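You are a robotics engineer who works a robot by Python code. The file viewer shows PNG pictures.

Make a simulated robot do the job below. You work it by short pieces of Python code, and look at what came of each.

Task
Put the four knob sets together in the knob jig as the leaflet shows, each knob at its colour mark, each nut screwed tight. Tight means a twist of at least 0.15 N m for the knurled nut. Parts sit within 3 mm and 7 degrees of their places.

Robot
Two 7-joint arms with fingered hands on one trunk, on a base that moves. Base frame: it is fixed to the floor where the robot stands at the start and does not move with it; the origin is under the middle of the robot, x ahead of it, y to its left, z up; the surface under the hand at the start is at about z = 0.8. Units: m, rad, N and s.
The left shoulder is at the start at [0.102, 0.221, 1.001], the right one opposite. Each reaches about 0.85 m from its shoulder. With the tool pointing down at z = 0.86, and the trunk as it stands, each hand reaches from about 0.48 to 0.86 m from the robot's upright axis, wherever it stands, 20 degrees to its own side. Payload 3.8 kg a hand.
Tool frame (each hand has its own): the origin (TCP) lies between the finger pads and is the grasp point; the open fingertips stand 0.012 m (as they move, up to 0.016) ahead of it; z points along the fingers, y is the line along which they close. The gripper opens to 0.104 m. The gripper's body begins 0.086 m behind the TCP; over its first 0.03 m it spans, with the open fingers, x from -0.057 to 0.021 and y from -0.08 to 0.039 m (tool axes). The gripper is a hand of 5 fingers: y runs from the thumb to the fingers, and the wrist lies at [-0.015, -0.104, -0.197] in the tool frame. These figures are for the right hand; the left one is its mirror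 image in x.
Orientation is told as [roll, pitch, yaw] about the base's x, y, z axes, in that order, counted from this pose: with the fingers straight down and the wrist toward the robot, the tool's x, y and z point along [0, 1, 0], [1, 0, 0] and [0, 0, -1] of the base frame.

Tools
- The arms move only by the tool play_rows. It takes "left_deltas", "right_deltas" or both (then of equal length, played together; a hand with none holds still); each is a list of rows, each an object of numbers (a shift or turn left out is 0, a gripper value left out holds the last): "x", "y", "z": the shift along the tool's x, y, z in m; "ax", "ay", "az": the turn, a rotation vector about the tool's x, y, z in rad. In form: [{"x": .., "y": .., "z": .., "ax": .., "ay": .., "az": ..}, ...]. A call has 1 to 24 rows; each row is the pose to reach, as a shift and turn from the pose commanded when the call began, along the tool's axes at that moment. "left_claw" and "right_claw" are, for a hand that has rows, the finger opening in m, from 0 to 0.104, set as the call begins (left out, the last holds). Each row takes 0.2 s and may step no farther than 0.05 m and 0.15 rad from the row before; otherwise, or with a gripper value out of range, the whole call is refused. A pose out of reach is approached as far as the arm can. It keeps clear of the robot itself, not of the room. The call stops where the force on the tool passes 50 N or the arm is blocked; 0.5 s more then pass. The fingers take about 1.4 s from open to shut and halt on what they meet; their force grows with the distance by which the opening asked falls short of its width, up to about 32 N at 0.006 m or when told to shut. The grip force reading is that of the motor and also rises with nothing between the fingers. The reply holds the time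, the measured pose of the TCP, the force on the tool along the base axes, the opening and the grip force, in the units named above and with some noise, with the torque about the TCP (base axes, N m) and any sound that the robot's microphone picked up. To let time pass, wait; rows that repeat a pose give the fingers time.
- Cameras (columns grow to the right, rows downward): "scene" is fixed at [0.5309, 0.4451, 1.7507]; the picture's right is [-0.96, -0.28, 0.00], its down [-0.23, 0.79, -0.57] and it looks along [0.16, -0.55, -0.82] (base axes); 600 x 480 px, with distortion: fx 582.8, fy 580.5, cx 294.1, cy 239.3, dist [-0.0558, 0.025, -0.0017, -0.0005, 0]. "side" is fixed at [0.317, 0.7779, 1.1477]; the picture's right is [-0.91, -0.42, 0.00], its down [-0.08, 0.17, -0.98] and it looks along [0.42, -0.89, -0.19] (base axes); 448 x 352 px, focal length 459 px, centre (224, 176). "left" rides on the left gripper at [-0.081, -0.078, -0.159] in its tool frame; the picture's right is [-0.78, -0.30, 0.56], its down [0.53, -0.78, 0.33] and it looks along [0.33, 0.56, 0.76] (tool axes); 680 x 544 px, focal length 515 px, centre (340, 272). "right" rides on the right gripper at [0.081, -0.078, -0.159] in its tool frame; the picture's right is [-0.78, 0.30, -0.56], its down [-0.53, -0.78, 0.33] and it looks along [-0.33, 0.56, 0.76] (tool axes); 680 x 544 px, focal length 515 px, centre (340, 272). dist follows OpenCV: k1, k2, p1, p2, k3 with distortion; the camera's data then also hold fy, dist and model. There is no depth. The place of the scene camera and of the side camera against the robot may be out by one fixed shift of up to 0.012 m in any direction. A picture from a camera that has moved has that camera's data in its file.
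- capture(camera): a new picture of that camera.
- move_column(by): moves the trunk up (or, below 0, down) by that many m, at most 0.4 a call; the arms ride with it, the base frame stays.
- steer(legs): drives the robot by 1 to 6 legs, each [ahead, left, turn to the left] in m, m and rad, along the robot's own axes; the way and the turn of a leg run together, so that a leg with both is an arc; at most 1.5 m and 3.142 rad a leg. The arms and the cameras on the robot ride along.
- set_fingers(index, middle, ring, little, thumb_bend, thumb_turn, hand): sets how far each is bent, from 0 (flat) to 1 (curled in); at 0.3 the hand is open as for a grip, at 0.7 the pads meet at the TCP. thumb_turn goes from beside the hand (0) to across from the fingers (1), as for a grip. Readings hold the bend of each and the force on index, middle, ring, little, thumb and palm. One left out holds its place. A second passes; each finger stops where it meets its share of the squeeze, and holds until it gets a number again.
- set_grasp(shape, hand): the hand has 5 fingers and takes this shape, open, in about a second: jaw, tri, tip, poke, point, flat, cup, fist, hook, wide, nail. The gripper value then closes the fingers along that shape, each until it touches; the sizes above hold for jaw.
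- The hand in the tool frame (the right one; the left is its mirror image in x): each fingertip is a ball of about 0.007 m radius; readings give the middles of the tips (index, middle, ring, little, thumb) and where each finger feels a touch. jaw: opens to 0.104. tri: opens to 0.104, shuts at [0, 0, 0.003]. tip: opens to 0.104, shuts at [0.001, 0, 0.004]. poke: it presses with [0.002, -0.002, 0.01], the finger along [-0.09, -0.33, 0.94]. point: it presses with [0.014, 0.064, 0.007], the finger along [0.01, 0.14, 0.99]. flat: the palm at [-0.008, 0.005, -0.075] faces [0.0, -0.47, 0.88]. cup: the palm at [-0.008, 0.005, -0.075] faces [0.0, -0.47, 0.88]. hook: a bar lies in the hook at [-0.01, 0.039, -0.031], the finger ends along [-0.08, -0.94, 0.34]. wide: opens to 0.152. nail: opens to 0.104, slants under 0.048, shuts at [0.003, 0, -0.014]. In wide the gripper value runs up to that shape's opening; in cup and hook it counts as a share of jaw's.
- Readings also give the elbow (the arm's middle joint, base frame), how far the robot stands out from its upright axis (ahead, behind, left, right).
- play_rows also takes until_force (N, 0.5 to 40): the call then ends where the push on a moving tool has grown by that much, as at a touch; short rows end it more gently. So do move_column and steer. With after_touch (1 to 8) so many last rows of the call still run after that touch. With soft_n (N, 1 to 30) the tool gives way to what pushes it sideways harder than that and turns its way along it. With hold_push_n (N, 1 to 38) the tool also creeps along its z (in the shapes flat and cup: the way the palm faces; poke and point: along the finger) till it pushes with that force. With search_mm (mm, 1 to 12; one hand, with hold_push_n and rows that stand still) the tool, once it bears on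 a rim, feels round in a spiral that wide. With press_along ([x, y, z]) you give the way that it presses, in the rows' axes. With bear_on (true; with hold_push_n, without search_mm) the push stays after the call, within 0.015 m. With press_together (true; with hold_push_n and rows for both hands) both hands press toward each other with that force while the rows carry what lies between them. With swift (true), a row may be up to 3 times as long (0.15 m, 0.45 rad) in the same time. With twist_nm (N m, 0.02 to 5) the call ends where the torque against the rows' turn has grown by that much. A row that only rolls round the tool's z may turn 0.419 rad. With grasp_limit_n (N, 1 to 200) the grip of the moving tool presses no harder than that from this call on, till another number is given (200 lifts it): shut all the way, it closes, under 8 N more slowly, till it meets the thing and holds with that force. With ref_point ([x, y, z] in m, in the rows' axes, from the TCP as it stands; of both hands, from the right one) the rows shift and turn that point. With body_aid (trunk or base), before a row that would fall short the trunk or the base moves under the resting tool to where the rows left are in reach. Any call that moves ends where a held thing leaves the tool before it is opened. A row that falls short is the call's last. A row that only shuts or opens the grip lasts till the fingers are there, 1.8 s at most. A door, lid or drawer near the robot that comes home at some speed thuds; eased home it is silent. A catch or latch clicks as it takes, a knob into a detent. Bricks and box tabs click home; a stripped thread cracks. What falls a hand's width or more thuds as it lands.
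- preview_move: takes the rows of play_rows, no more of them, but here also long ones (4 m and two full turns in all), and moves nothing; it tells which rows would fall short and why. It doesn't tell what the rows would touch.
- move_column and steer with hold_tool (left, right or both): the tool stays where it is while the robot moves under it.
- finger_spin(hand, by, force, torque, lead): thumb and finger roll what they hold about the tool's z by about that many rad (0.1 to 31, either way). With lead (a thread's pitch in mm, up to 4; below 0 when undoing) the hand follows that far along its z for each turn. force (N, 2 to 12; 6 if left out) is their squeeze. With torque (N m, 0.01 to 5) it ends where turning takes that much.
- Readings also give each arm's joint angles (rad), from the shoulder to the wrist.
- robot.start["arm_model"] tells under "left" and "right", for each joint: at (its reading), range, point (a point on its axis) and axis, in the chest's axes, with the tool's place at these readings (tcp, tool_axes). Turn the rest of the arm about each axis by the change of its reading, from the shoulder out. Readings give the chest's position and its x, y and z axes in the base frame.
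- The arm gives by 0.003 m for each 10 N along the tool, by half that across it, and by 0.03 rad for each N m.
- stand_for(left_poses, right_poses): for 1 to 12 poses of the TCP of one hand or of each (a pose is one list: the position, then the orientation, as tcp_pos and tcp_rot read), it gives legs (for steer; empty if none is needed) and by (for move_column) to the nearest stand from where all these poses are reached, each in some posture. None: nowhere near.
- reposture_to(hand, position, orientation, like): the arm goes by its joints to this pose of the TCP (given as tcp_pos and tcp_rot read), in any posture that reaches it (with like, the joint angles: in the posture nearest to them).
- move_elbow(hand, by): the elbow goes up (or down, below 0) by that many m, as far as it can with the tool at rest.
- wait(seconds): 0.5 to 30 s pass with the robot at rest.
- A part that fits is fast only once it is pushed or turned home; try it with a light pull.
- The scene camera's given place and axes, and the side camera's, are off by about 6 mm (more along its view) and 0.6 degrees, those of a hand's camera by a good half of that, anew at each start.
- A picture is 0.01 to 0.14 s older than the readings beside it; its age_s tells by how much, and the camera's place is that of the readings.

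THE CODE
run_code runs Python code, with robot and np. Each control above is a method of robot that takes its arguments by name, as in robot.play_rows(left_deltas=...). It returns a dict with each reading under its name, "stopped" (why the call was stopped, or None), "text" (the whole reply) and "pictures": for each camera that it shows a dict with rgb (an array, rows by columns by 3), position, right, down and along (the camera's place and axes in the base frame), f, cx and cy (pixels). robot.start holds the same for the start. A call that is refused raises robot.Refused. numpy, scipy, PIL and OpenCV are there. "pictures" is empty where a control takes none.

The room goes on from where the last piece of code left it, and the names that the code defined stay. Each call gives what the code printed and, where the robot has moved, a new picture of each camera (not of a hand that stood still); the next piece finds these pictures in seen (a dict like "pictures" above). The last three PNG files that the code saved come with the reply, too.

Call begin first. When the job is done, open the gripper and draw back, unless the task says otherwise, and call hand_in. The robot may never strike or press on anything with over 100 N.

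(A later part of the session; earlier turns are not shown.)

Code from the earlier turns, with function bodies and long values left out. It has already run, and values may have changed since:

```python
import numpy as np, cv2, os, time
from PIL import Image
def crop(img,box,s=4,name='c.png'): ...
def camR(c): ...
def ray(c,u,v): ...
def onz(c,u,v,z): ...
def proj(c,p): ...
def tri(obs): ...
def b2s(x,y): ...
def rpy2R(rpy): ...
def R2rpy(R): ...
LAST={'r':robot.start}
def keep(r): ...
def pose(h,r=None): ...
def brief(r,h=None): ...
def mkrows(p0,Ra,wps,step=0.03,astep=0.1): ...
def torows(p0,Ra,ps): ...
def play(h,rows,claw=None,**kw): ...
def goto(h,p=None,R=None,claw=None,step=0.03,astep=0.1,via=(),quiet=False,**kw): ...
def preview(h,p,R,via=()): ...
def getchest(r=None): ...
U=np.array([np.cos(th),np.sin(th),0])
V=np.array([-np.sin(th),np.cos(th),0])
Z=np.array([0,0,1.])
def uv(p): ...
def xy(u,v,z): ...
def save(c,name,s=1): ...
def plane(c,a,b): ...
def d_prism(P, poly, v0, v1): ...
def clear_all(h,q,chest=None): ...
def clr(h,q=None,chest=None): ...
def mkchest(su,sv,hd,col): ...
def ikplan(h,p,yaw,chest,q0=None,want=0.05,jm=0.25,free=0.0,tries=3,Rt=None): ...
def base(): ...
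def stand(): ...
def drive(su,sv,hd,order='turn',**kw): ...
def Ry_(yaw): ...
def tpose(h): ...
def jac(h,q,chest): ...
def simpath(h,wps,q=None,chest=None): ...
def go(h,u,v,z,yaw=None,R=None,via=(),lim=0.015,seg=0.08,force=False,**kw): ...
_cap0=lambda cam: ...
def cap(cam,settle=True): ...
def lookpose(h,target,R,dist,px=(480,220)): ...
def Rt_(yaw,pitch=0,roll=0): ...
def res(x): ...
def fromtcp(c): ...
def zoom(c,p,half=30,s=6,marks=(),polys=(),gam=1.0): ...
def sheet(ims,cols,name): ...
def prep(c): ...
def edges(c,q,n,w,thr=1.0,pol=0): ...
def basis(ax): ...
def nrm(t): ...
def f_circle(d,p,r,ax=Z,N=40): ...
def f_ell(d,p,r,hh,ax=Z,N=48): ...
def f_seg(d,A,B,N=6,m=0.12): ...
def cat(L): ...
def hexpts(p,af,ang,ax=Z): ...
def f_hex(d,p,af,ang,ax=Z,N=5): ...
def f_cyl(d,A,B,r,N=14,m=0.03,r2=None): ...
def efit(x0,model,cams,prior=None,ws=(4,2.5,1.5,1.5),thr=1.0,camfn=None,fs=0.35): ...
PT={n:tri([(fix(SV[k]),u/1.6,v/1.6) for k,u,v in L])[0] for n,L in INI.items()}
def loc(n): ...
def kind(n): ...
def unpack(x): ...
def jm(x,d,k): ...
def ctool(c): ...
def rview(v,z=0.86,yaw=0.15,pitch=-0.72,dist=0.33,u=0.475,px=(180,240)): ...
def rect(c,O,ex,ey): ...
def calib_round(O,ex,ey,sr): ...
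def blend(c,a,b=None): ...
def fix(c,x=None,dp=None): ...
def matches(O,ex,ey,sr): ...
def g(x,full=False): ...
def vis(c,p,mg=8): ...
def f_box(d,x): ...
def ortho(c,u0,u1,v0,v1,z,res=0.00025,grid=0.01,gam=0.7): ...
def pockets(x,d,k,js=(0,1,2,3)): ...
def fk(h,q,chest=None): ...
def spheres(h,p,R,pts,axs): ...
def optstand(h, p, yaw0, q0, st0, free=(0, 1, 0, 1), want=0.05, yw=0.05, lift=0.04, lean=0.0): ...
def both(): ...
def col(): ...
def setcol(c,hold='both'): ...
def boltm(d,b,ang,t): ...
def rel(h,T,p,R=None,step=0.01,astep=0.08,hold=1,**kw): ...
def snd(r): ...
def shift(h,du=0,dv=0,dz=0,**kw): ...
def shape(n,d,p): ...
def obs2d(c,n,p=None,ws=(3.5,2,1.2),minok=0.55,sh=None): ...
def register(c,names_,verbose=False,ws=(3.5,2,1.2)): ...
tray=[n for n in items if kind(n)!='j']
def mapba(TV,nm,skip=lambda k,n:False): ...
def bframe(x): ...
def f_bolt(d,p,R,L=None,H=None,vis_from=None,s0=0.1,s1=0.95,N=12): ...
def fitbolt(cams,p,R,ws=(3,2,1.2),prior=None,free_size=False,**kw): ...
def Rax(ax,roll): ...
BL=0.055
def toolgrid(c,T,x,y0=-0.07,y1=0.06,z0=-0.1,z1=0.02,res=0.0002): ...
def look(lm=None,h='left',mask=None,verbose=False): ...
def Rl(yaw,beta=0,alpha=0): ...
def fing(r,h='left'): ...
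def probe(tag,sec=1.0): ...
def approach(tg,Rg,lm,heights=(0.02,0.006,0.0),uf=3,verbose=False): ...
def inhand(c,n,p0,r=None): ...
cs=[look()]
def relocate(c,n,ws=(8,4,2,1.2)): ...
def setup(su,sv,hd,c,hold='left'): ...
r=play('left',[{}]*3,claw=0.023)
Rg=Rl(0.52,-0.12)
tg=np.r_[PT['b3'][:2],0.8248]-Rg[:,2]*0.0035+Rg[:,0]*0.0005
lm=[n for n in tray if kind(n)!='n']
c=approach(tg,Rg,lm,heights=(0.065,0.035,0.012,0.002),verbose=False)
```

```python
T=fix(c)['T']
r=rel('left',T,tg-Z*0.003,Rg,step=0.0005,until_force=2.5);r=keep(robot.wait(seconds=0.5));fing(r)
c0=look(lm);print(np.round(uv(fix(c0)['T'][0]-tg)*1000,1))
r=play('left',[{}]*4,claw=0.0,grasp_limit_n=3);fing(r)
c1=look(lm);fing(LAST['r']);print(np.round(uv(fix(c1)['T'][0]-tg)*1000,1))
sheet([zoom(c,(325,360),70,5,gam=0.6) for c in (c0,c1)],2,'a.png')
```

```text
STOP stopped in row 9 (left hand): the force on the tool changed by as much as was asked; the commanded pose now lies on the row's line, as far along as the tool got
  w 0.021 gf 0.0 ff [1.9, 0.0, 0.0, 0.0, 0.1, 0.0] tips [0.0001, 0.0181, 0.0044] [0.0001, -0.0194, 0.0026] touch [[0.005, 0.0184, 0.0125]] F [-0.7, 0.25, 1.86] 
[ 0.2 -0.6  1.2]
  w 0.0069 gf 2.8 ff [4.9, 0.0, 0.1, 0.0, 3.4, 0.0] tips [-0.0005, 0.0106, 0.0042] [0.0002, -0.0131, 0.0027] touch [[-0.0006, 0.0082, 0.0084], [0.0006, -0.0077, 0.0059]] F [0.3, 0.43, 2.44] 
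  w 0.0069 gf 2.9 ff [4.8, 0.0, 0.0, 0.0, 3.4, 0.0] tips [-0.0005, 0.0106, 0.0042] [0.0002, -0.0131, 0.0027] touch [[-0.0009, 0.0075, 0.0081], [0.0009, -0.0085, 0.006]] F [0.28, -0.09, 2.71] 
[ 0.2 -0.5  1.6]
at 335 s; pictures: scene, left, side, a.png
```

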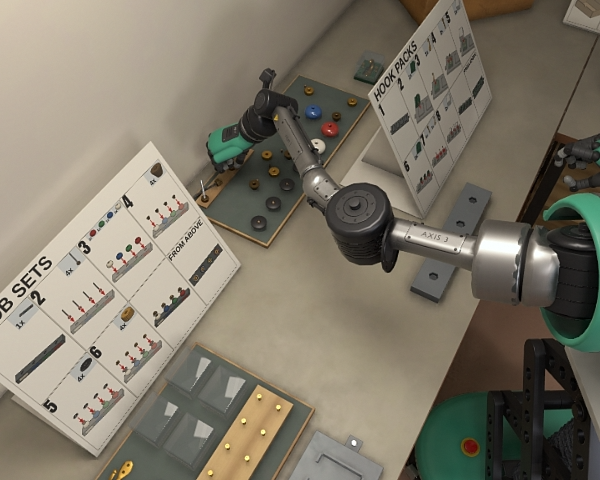

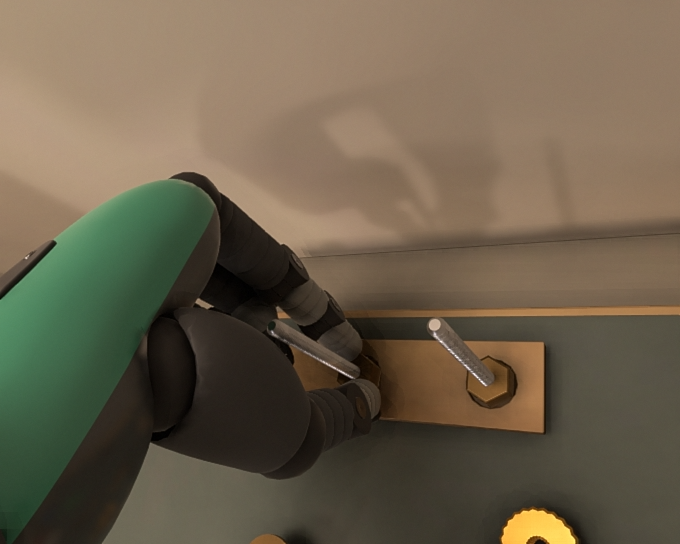

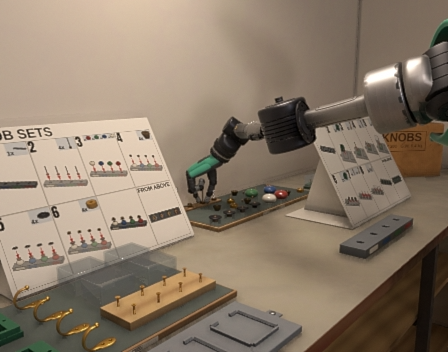

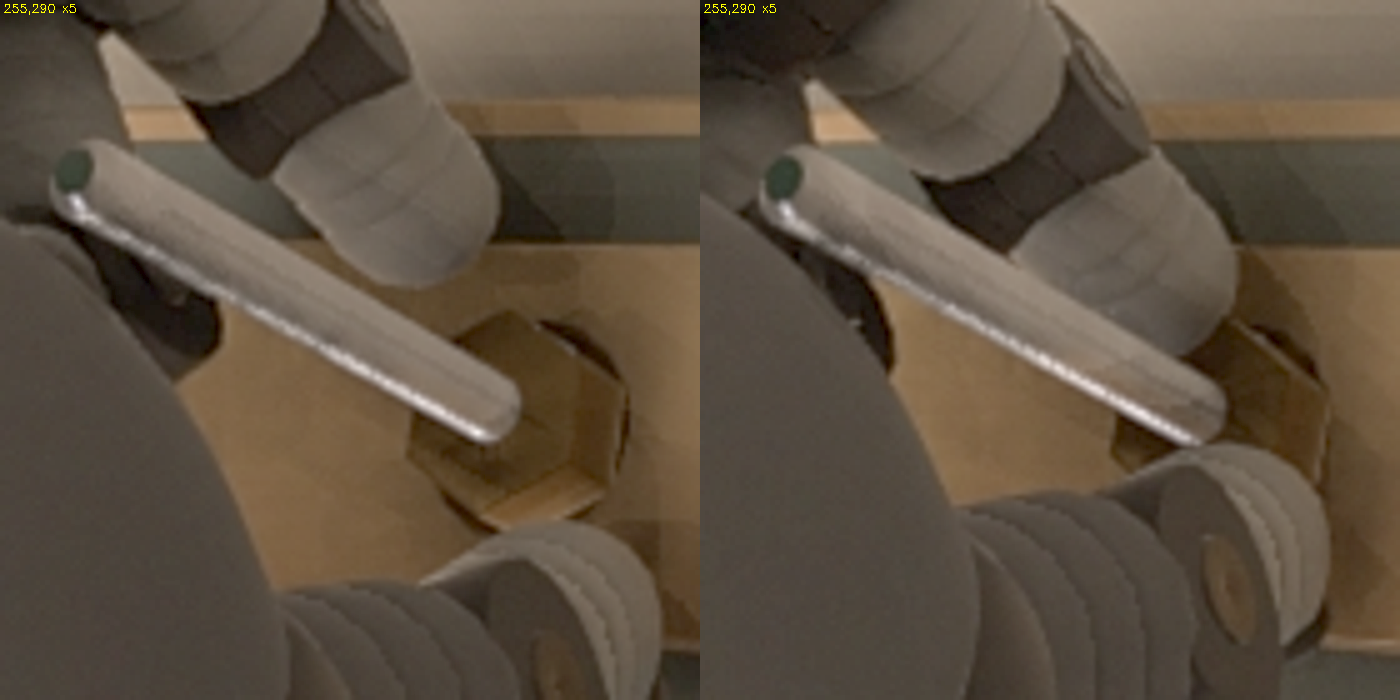

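```python
r=play('left',[{}]*3,claw=0.0205);fing(r)
c=look(lm)
Rg2=Rl(0.52,-0.09,-0.05);print('thumb lower by',(Rg2@np.array([0,-0.012,0])-Rg2@np.array([0,0.012,0]))[2])
tg2=np.r_[PT['b3'][:2],0.8248]-Rg2[:,2]*0.0035+Rg2[:,0]*0.0003
r=rel('left',fix(c)['T'],tg2+Z*0.003,Rg2,step=0.002);c=look(lm);print(np.round(uv(fix(c)['T'][0]-tg2)*1000,1))
r=rel('left',fix(c)['T'],tg2-Z*0.004,Rg2,step=0.0005,until_force=5);r=keep(robot.wait(seconds=0.5));fing(r)
c0=look(lm);print(np.round(uv(fix(c0)['T'][0]-tg2)*1000,1))
r=play('left',[{}]*4,claw=0.0,grasp_limit_n=3);fing(r)
c1=look(lm);fing(LAST['r']);print(np.round(uv(fix(c1)['T'][0]-tg2)*1000,1))
sheet([zoom(c,(325,360),70,5,gam=0.6) for c in (c0,c1)],2,'a.png')
```

```text
w 0.021 gf 0.2 ff [0.8, 0.1, 0.1, 0.0, 0.1, 0.0] tips [-0.0001, 0.0184, 0.0041] [-0.0006, -0.0172, 0.003] touch [[0.005, 0.0189, 0.0109]] F [0.12, -0.16, 1.7] 
thumb lower by -0.001194645365491228
[-0.3  0.5  3.6]
STOP stopped in row 16 (left hand): the force on the tool changed by as much as was asked; the commanded pose now lies on the row's line, as far along as the tool got
  w 0.0182 gf 0.0 ff [0.1, 0.0, 0.1, 0.1, 1.8, 0.0] tips [-0.0007, 0.0181, 0.0035] [0.0001, -0.0173, 0.003] touch [[-0.0002, -0.0172, 0.0106]] F [0.65, -0.23, 2.09] 
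[-0.7 -1.2 -0.6]
  w 0.0207 gf 0.0 ff [1.6, 0.0, 0.0, 0.0, 0.1, 0.0] tips [-0.0008, 0.0173, 0.0039] [-0.0011, -0.0176, 0.0023] touch [[0.0017, 0.0188, 0.0111]] F [-0.36, 0.3, 1.5] 
  w 0.0241 gf 0.1 ff [0.1, 0.1, 0.1, 0.0, 0.8, 0.0] tips [-0.0001, 0.0171, 0.0027] [0.0006, -0.0192, 0.0031] touch [[-0.0008, -0.0165, 0.0101]] F [-0.06, 0.26, 1.26] 
[-0.6 -1.2 -0.7]
at 350 s; pictures: scene, left, side, a.png
```

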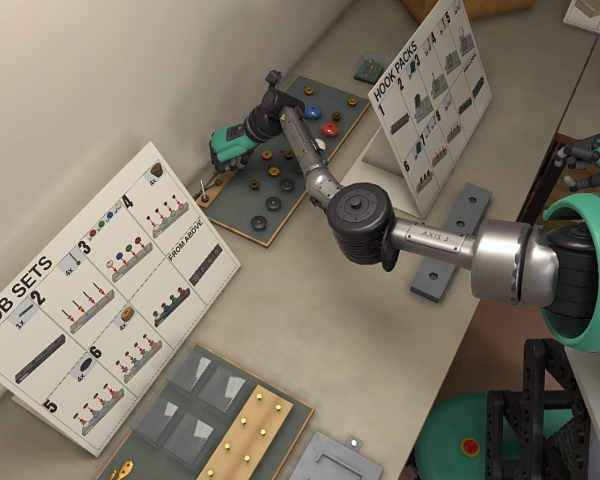

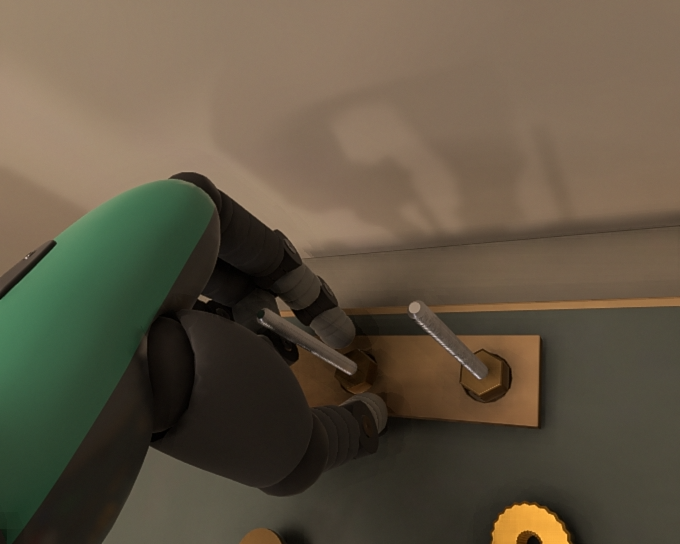

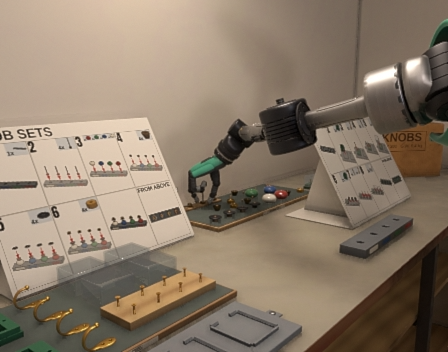

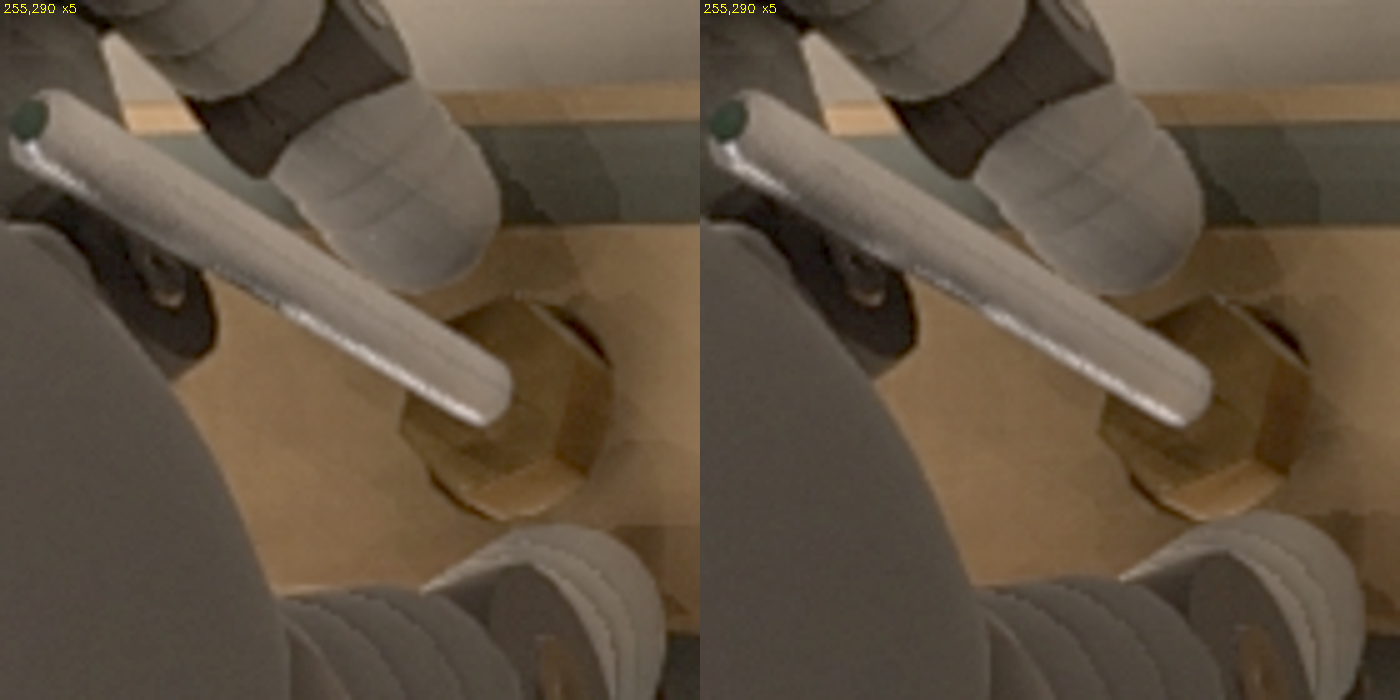

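```python
r=shift('left',dz=0.001,du=0.0003,dv=0.0006,step=0.0005,hold=3);fing(r)
r=keep(robot.wait(seconds=1.0));fing(r)
c1=look(lm);fing(LAST['r']);print(np.round(uv(fix(c1)['T'][0]-tg2)*1000,1))
sheet([zoom(c1,(325,360),70,5,gam=0.6)],1,'a.png')
```

```text
w 0.0174 gf 0.1 ff [0.1, 0.0, 0.0, 0.0, 1.7, 0.0] tips [0.0, 0.0171, 0.0035] [-0.0003, -0.0179, 0.0042] touch [[-0.0003, -0.017, 0.011]] F [-0.34, 0.23, 1.46] 
  w 0.0199 gf 0.1 ff [0.3, 0.1, 0.0, 0.1, 0.9, 0.0] tips [0.0, 0.0171, 0.0035] [0.0009, -0.0194, 0.0036] touch [[0.0037, 0.0188, 0.0113], [0.0007, -0.0171, 0.0101]] F [-0.04, -0.33, 1.37] 
  w 0.0213 gf 0.0 ff [0.4, 0.0, 0.0, 0.0, 0.5, 0.1] tips [0.0, 0.0171, 0.0035] [0.0006, -0.0179, 0.0033] touch [[0.0033, 0.0196, 0.0116], [-0.0003, -0.0171, 0.0096]] F [0.0, 0.03, 0.65] 
[ 0.  -0.2 -0.1]
at 353 s; pictures: scene, side, a.png
```

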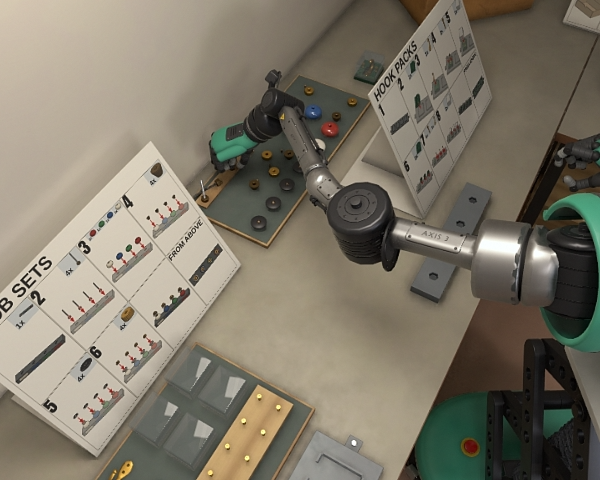

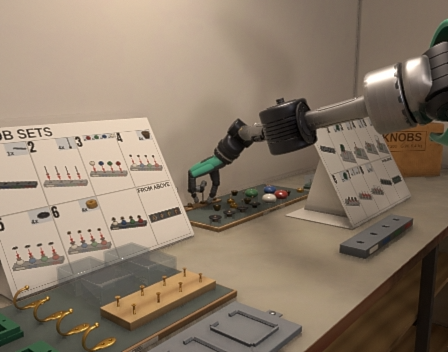

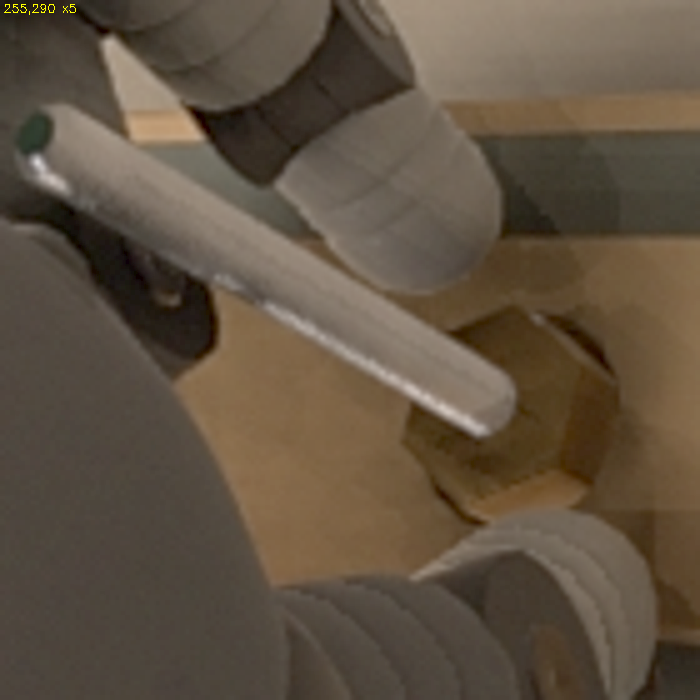

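```python
r=play('left',[{}]*4,claw=0.0,grasp_limit_n=4);fing(r);print(r['time_s'],r['text'].split('\n')[0:1],[l for l in r['text'].split('\n') if ':' not in l])
c1=look(lm);fing(LAST['r']);print(np.round(uv(fix(c1)['T'][0]-tg2)*1000,1))
sheet([zoom(c1,(325,360),70,5,gam=0.6)],1,'a.png')
```

```text
w 0.0189 gf 0.0 ff [0.0, 0.0, 0.0, 0.0, 1.7, 0.1] tips [0.0, 0.016, 0.0032] [-0.0008, -0.0185, 0.004] touch [[0.0005, -0.0174, 0.0106]] F [-0.26, -0.18, 0.93] 
354.1 ['time_s: 354.1'] []
  w 0.0194 gf 0.1 ff [0.0, 0.1, 0.1, 0.0, 1.6, 0.0] tips [0.0, 0.017, 0.0039] [0.0, -0.0184, 0.0027] touch [[0.0, -0.0166, 0.0104]] F [-0.47, 0.18, 1.09] 
[-0.1  0.   0.3]
at 355 s; pictures: scene, side, a.png
```

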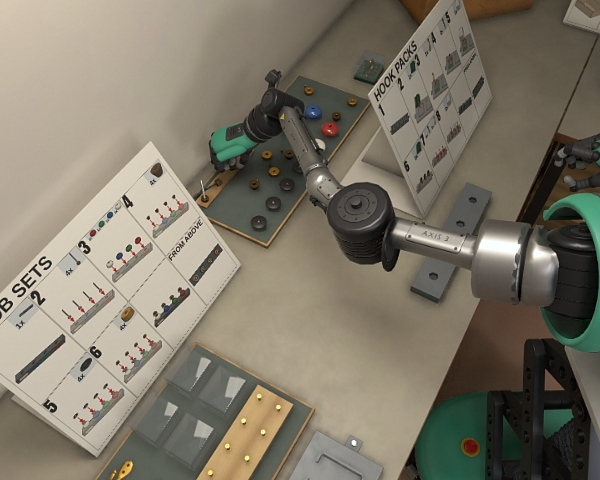

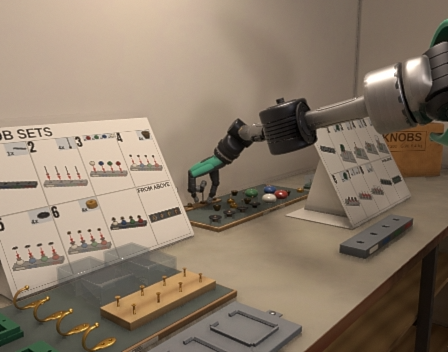

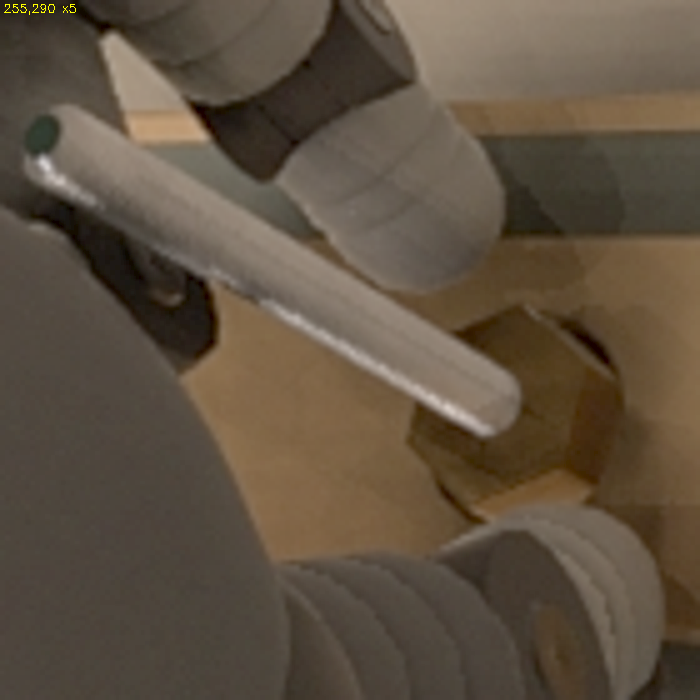

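```python
r=shift('left',dz=0.0008,step=0.0004,hold=4,claw=0.0,grasp_limit_n=3);fing(r)
c1=look(lm);fing(LAST['r']);print(np.round(uv(fix(c1)['T'][0]-tg2)*1000,1))
sheet([zoom(c1,(325,360),70,5,gam=0.6)],1,'a.png')
```

```text
w 0.0203 gf 0.0 ff [0.0, 0.0, 0.0, 0.0, 1.2, 0.0] tips [0.0, 0.017, 0.0039] [0.0, -0.0184, 0.0027] touch [[-0.0003, -0.0183, 0.0102]] F [0.06, 0.27, 1.16] 
  w 0.0216 gf 0.0 ff [0.0, 0.0, 0.0, 0.0, 0.4, 0.1] tips [0.0, 0.017, 0.0039] [0.0, -0.0184, 0.0027] touch [[0.0001, -0.0173, 0.0103]] F [-0.45, 0.07, 0.99] 
[-0.5 -1.  -0.1]
at 357 s; pictures: scene, side, a.png
```

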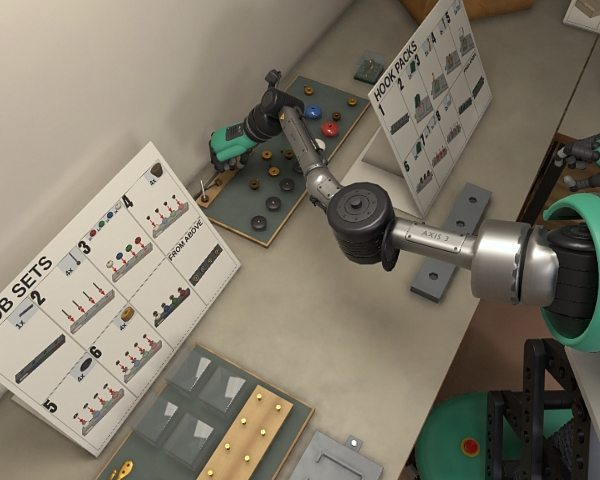

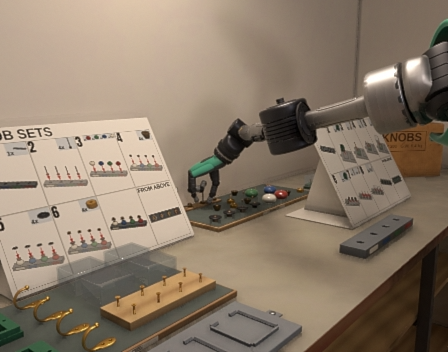

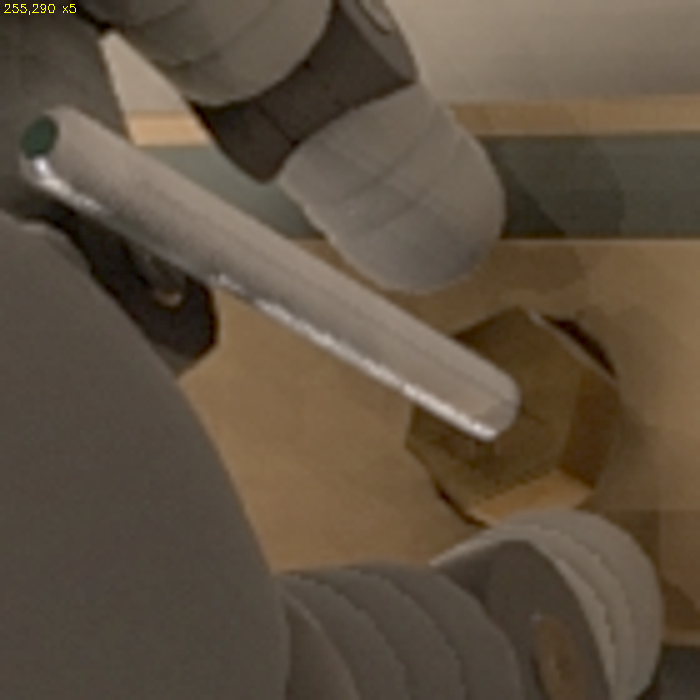

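```python
r=shift('left',dz=0.004,step=0.001,hold=3,claw=0.024);fing(r)
r=play('left',[{}]*3,claw=0.017);fing(r)
c=look(lm);print(np.round(uv(fix(c)['T'][0]-tg2)*1000,1))
for i in range(3):
    T=fix(c)['T'];dz=(T[0]-tg2)[2]
    if dz<0.0009:break
    r=rel('left',T,tg2+Z*(0.0005 if i else 0.0012),Rg2,step=0.001);c=look(lm);fing(LAST['r']);print(np.round(uv(fix(c)['T'][0]-tg2)*1000,1))
r=play('left',[{}]*4,claw=0.0,grasp_limit_n=3);fing(r)
c1=look(lm);fing(LAST['r']);print(np.round(uv(fix(c1)['T'][0]-tg2)*1000,1))
sheet([zoom(k,(325,360),70,5,gam=0.6) for k in (c,c1)],2,'a.png')
```

```text
w 0.0244 gf 0.0 ff [0.1, 0.0, 0.0, 0.0, 0.0, 0.0] tips [-0.0002, 0.019, 0.0036] [0.0002, -0.0202, 0.0035] touch [] F [0.1, -0.06, 0.01] 
  w 0.0188 gf 0.0 ff [0.1, 0.1, 0.0, 0.0, 0.1, 0.0] tips [-0.001, 0.0151, 0.0031] [-0.0006, -0.0164, 0.0026] touch [] F [-0.04, -0.03, -0.08] 
[-0.5 -0.7  5.2]
  w 0.0193 gf 0.1 ff [0.1, 0.0, 0.0, 0.0, 0.2, 0.0] tips [-0.001, 0.0151, 0.0031] [0.0005, -0.0174, 0.0025] touch [] F [0.05, 0.03, -0.13] 
[-0.7  0.2  0.5]
  w 0.0127 gf 3.2 ff [2.3, 0.0, 0.0, 0.1, 2.6, 0.0] tips [-0.0017, 0.0102, 0.0038] [0.0011, -0.016, 0.0025] touch [[-0.0001, 0.0054, 0.004], [-0.0034, -0.0174, 0.0119]] F [-0.19, 0.2, 0.68] 
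no landmarks
  w 0.0127 gf 3.2 ff [2.5, 0.1, 0.1, 0.1, 2.6, 0.1] tips [-0.0017, 0.0102, 0.0038] [0.0011, -0.016, 0.0025] touch [[0.0004, 0.005, 0.005], [-0.0036, -0.0186, 0.0119]] F [-0.49, 0.51, 1.36] 
[-1.  -0.1  0.9]
at 367 s; pictures: scene, left, side, a.png
```

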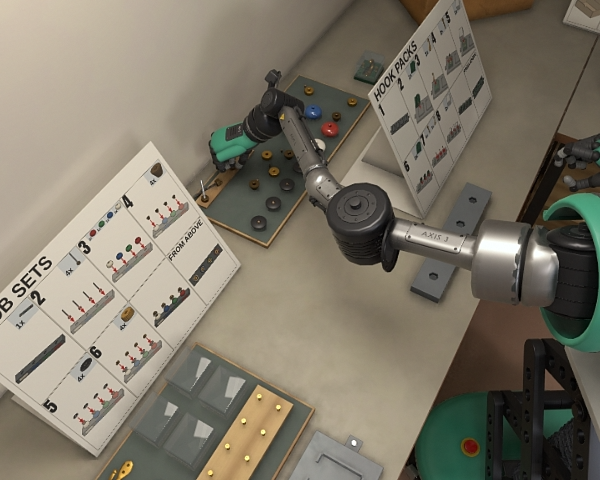

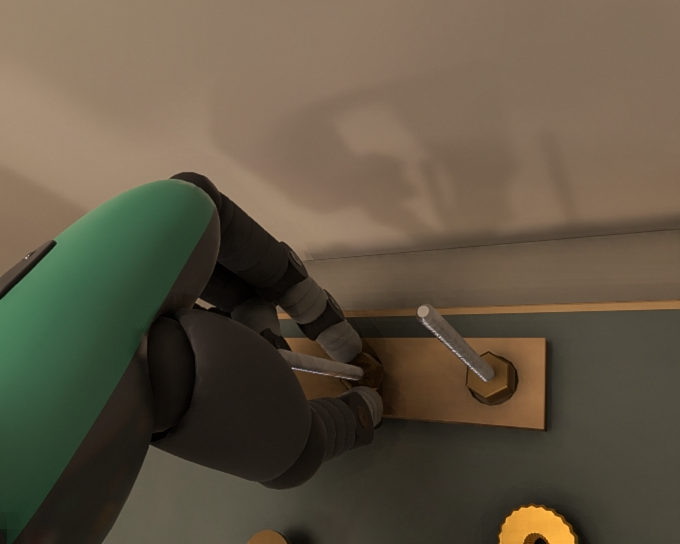

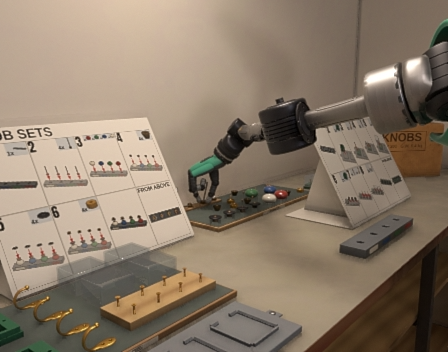

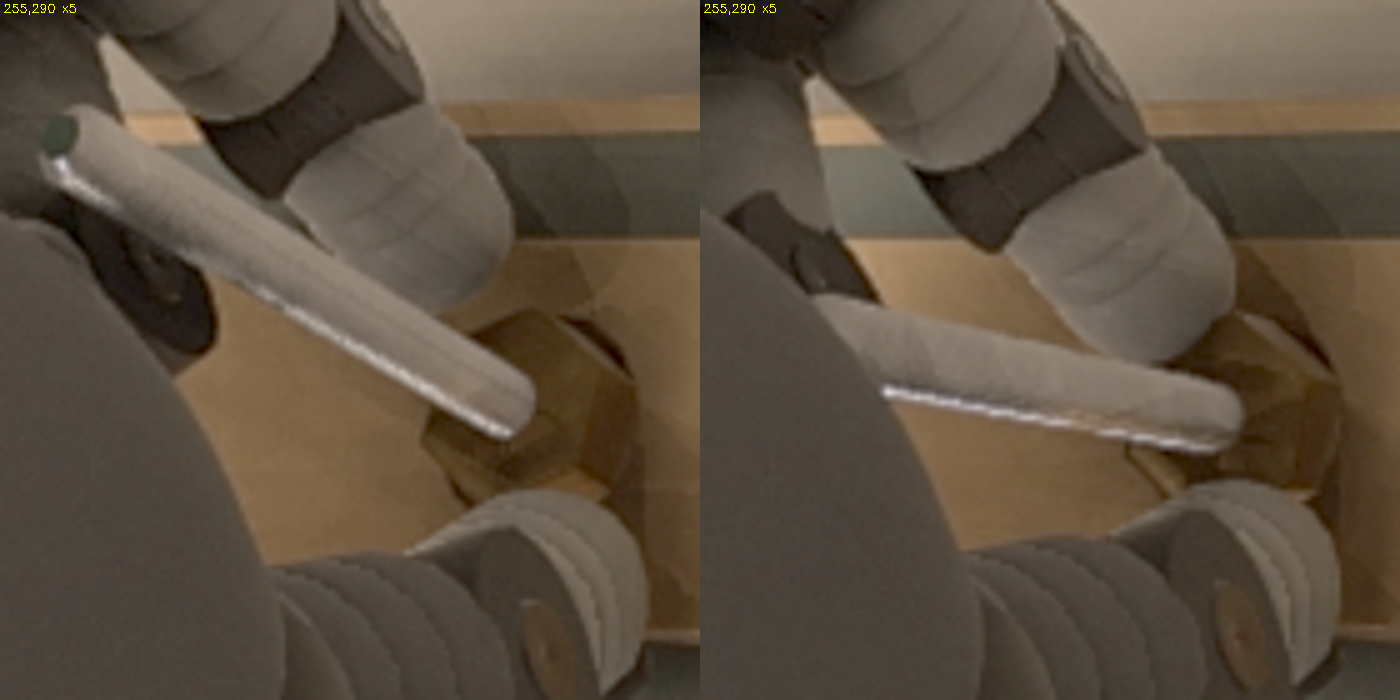

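```python
r=play('left',[{}]*4,claw=0.0185);fing(r)
c=look(lm);fing(LAST['r'])
Image.fromarray(zoom(c,(325,360),70,5,gam=0.6,polys=[f_bolt(fix(c),PT['b3'],Rax(Z,0))[0]])).save('a.png')
```

```text
w 0.0146 gf 0.1 ff [0.1, 0.0, 0.0, 0.1, 0.1, 0.1] tips [-0.0003, 0.012, 0.004] [0.0009, -0.0183, 0.0028] touch [] F [0.22, 0.28, 0.29] 
  w 0.0146 gf 0.0 ff [0.0, 0.0, 0.0, 0.0, 0.2, 0.0] tips [-0.0003, 0.012, 0.004] [0.0009, -0.0183, 0.0028] touch [] F [-0.1, 0.07, 0.42]
at 369 s; pictures: scene, side, a.png
```

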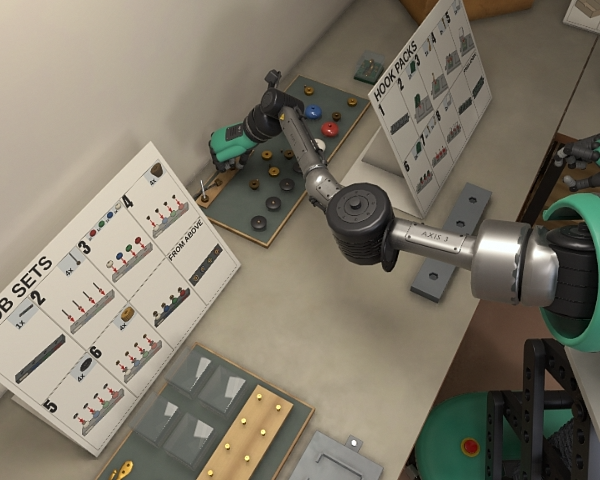

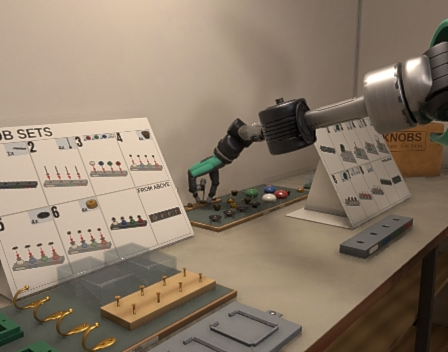

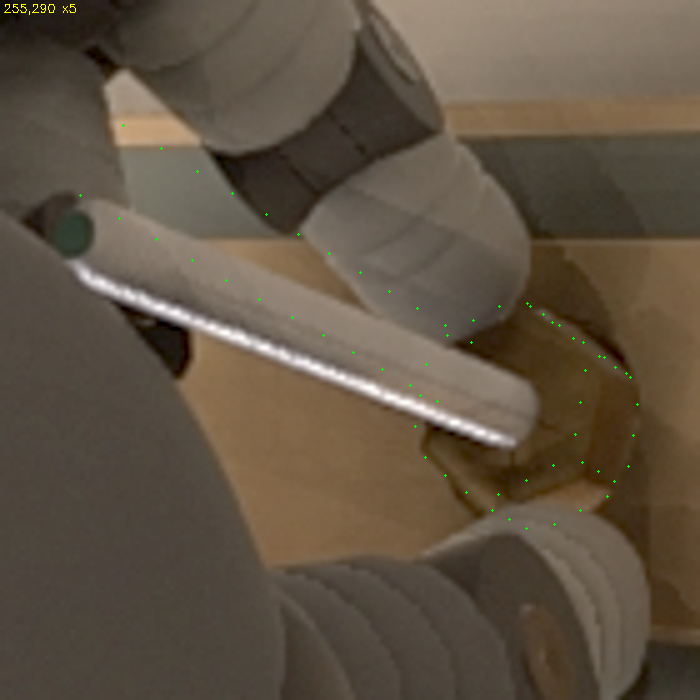

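```python
r=play('left',[{}]*4,claw=0.028);fing(r)
r=shift('left',dz=0.004,step=0.002);fing(r)
c=look(lm);fing(LAST['r']);print(np.round(uv(fix(c)['T'][0]-tg2)*1000,1))
Image.fromarray(zoom(c,(325,360),70,5,gam=0.6,polys=[f_bolt(fix(c),PT['b3'],Rax(Z,0))[0]])).save('a.png')
```

```text
w 0.0284 gf 0.0 ff [0.0, 0.1, 0.0, 0.1, 0.0, 0.1] tips [-0.0007, 0.0201, 0.0045] [-0.0003, -0.0223, 0.0025] touch [] F [0.06, 0.02, -0.18] 
  w 0.0284 gf 0.2 ff [0.1, 0.0, 0.0, 0.1, 0.1, 0.0] tips [-0.0007, 0.0201, 0.0045] [-0.0003, -0.0223, 0.0025] touch [] F [1.0, -0.1, 0.0] 
  w 0.0284 gf 0.0 ff [0.0, 0.0, 0.0, 0.0, 0.0, 0.1] tips [-0.0007, 0.0201, 0.0045] [-0.0003, -0.0223, 0.0025] touch [] F [-0.11, 0.02, -0.23] 
[-0.2  0.1  4. ]
at 372 s; pictures: scene, left, side, a.png
```

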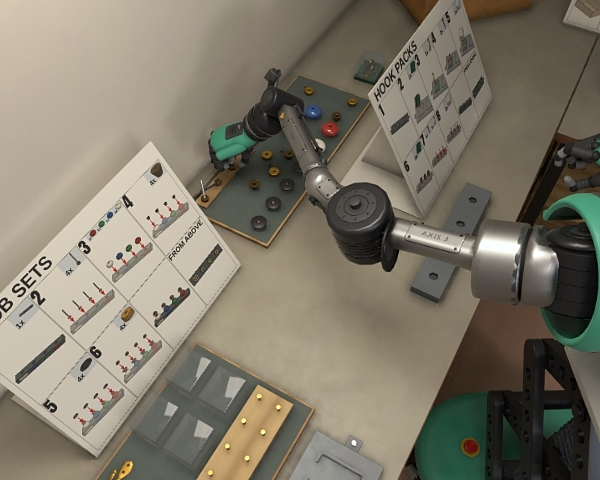

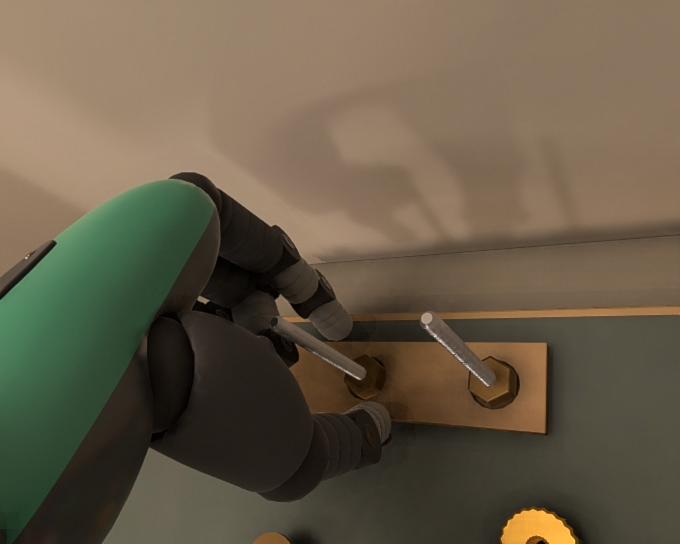

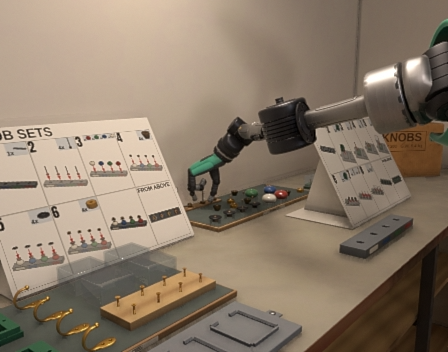

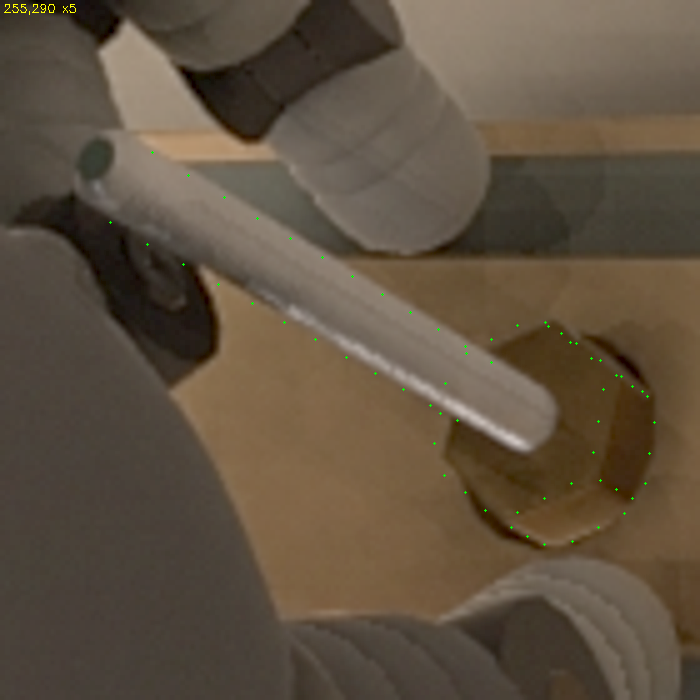

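```python
r=play('left',[{}]*4,claw=0.015);fing(r)
c=look(lm);print(np.round(uv(fix(c)['T'][0]-tg2)*1000,1))
r=rel('left',fix(c)['T'],tg2-Z*0.002,Rg2,step=0.0005,until_force=1.5);c=look(lm);fing(LAST['r']);print(np.round(uv(fix(c)['T'][0]-tg2)*1000,1))
r=play('left',[{}]*4,claw=0.0,grasp_limit_n=3);fing(r)
c1=look(lm);fing(LAST['r']);print(np.round(uv(fix(c1)['T'][0]-tg2)*1000,1))
sheet([zoom(k,(325,360),70,5,gam=0.6) for k in (c,c1)],2,'a.png')
```

```text
w 0.0164 gf 0.1 ff [0.0, 0.1, 0.0, 0.1, 0.0, 0.0] tips [-0.0007, 0.0139, 0.0034] [-0.0002, -0.0155, 0.0031] touch [] F [-0.15, -0.18, 0.23] 
no landmarks
[-0.1  0.1  3.7]
STOP stopped in row 10 (left hand): the force on the tool changed by as much as was asked; the commanded pose now lies on the row's line, as far along as the tool got
no landmarks
  w 0.0154 gf 0.0 ff [0.0, 0.1, 0.0, 0.0, 1.1, 0.1] tips [-0.0007, 0.0139, 0.0034] [-0.0002, -0.0155, 0.0031] touch [[-0.0028, -0.0188, 0.0122]] F [0.27, 0.32, 1.22] 
[-0.1 -1.3  1.3]
  w 0.0073 gf 3.2 ff [3.4, 0.0, 0.0, 0.0, 2.0, 0.0] tips [-0.0006, 0.008, 0.0036] [-0.0008, -0.0107, 0.0031] touch [[-0.0013, 0.0059, 0.0081], [0.0002, -0.0063, 0.0079]] F [-0.11, -0.13, 1.95] 
no landmarks
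  w 0.0068 gf 2.4 ff [3.1, 0.0, 0.1, 0.0, 2.0, 0.0] tips [-0.0006, 0.008, 0.0036] [-0.0008, -0.0107, 0.0031] touch [[-0.0008, 0.0064, 0.0074], [-0.0005, -0.0069, 0.008]] F [-0.14, 0.05, 4.07] 
[ 0.5 -0.4  3.5]
at 379 s; pictures: scene, left, side, a.png
```

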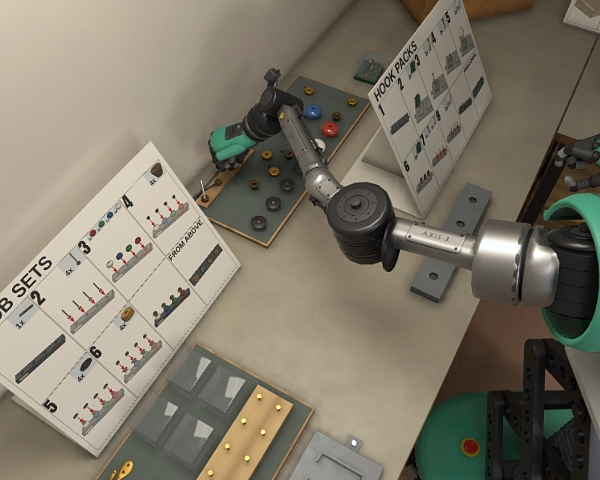

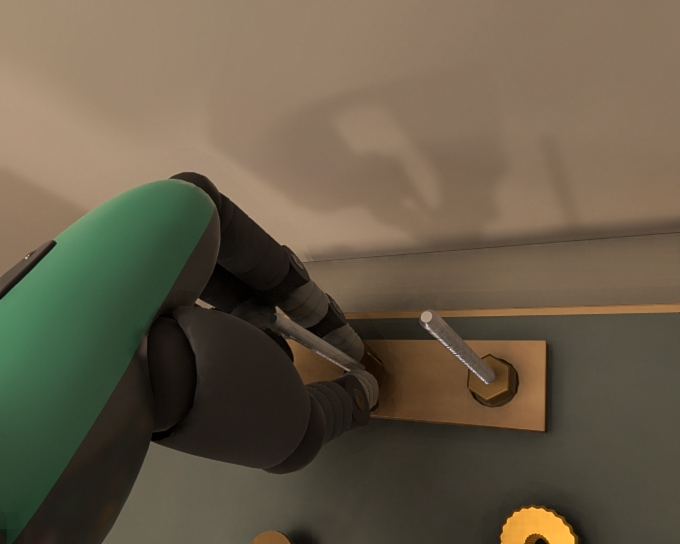

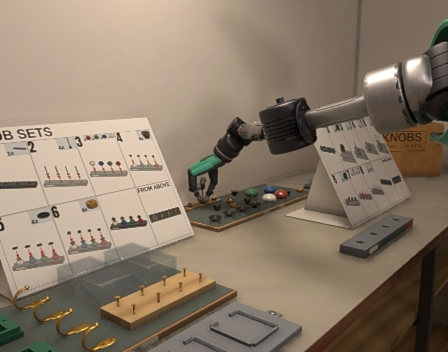

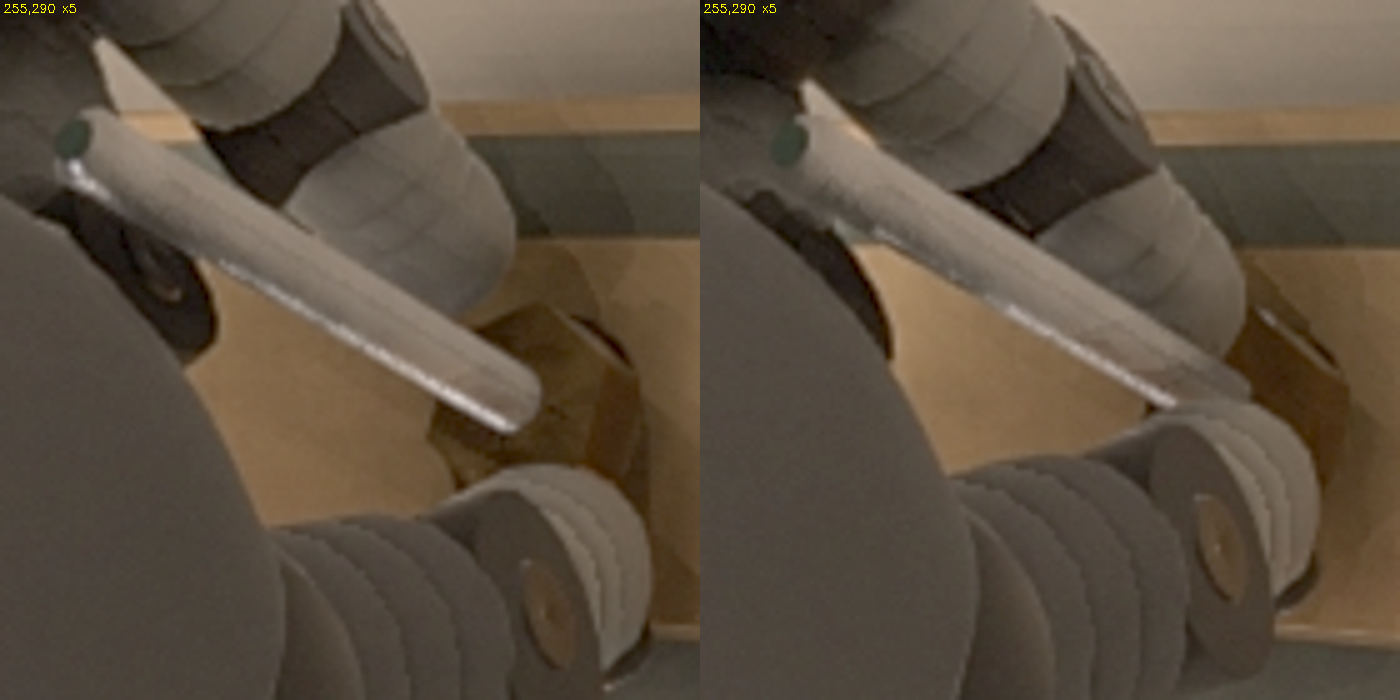

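```python
def shank_in_tool(c,zj,Rw=None,x0=(0,0),s0=0.25,s1=0.9,usehex=False):
    """junction's x,y in the tool frame for a given z there, bolt upright in the room"""
    d=fix(c);T=d['T'];c2=dict(c);c2['mask']=None
    def m(x,d,k):
        p=T[0]+T[1]@np.r_[x[:2],zj];ax=Z+U*x[2]*30+V*x[3]*30;ax/=np.linalg.norm(ax)
        return cat([f_cyl(d,p+ax*BL*s0,p+ax*BL*s1,0.0025,N=16),f_circle(d,p+ax*BL,0.0017,ax,N=16)])
    x,info,sd=efit(np.r_[x0,0,0],m,[c2],ws=(3,2,1.2),prior=lambda x:np.r_[x[:2]*50,x[2:]*1e5]);return x,info,m(x,d,0)[0]
for cc,zj in ((c,0.0058),(c1,0.0078)):
    print(fix(cc)['T'][1].T@(PT['b3']-fix(cc)['T'][0]))
    x,info,q=shank_in_tool(cc,zj);print(x,info)
Image.fromarray(zoom(c1,(325,360),70,6,gam=0.6,polys=[q],marks=[fix(c1)['T'][0]+fix(c1)['T'][1]@np.r_[x[:2],zj]])).save('a.png')
tt=[]
for i in range(6):
    r=keep(robot.wait(seconds=0.5));tt.append([t for t in r['left_touch'] if isinstance(t,list)])
print(np.mean(tt,0),np.std(tt,0));fing(r)
```

```text
[0.001  0.0006 0.0058]
[-0.0001 -0.0004  0.     -0.    ] [(26, 48, 0.27)]
[ 0.0007 -0.0004  0.008 ]
[ 0.0002 -0.0001  0.     -0.    ] [(26, 48, 0.28)]
[[-0.0008  0.0059  0.008 ]
 [-0.0002 -0.0071  0.0082]] [[0.0004 0.0003 0.0003]
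 [0.0002 0.0002 0.0004]]
  w 0.0068 gf 3.8 ff [3.0, 0.1, 0.0, 0.0, 1.9, 0.1] tips [-0.0006, 0.008, 0.0036] [0.0, -0.0096, 0.0014] touch [[-0.0013, 0.0055, 0.0077], [-0.0004, -0.0072, 0.0083]] F [-0.06, 0.39, 3.67]
at 382 s; pictures: scene, side, a.png
```

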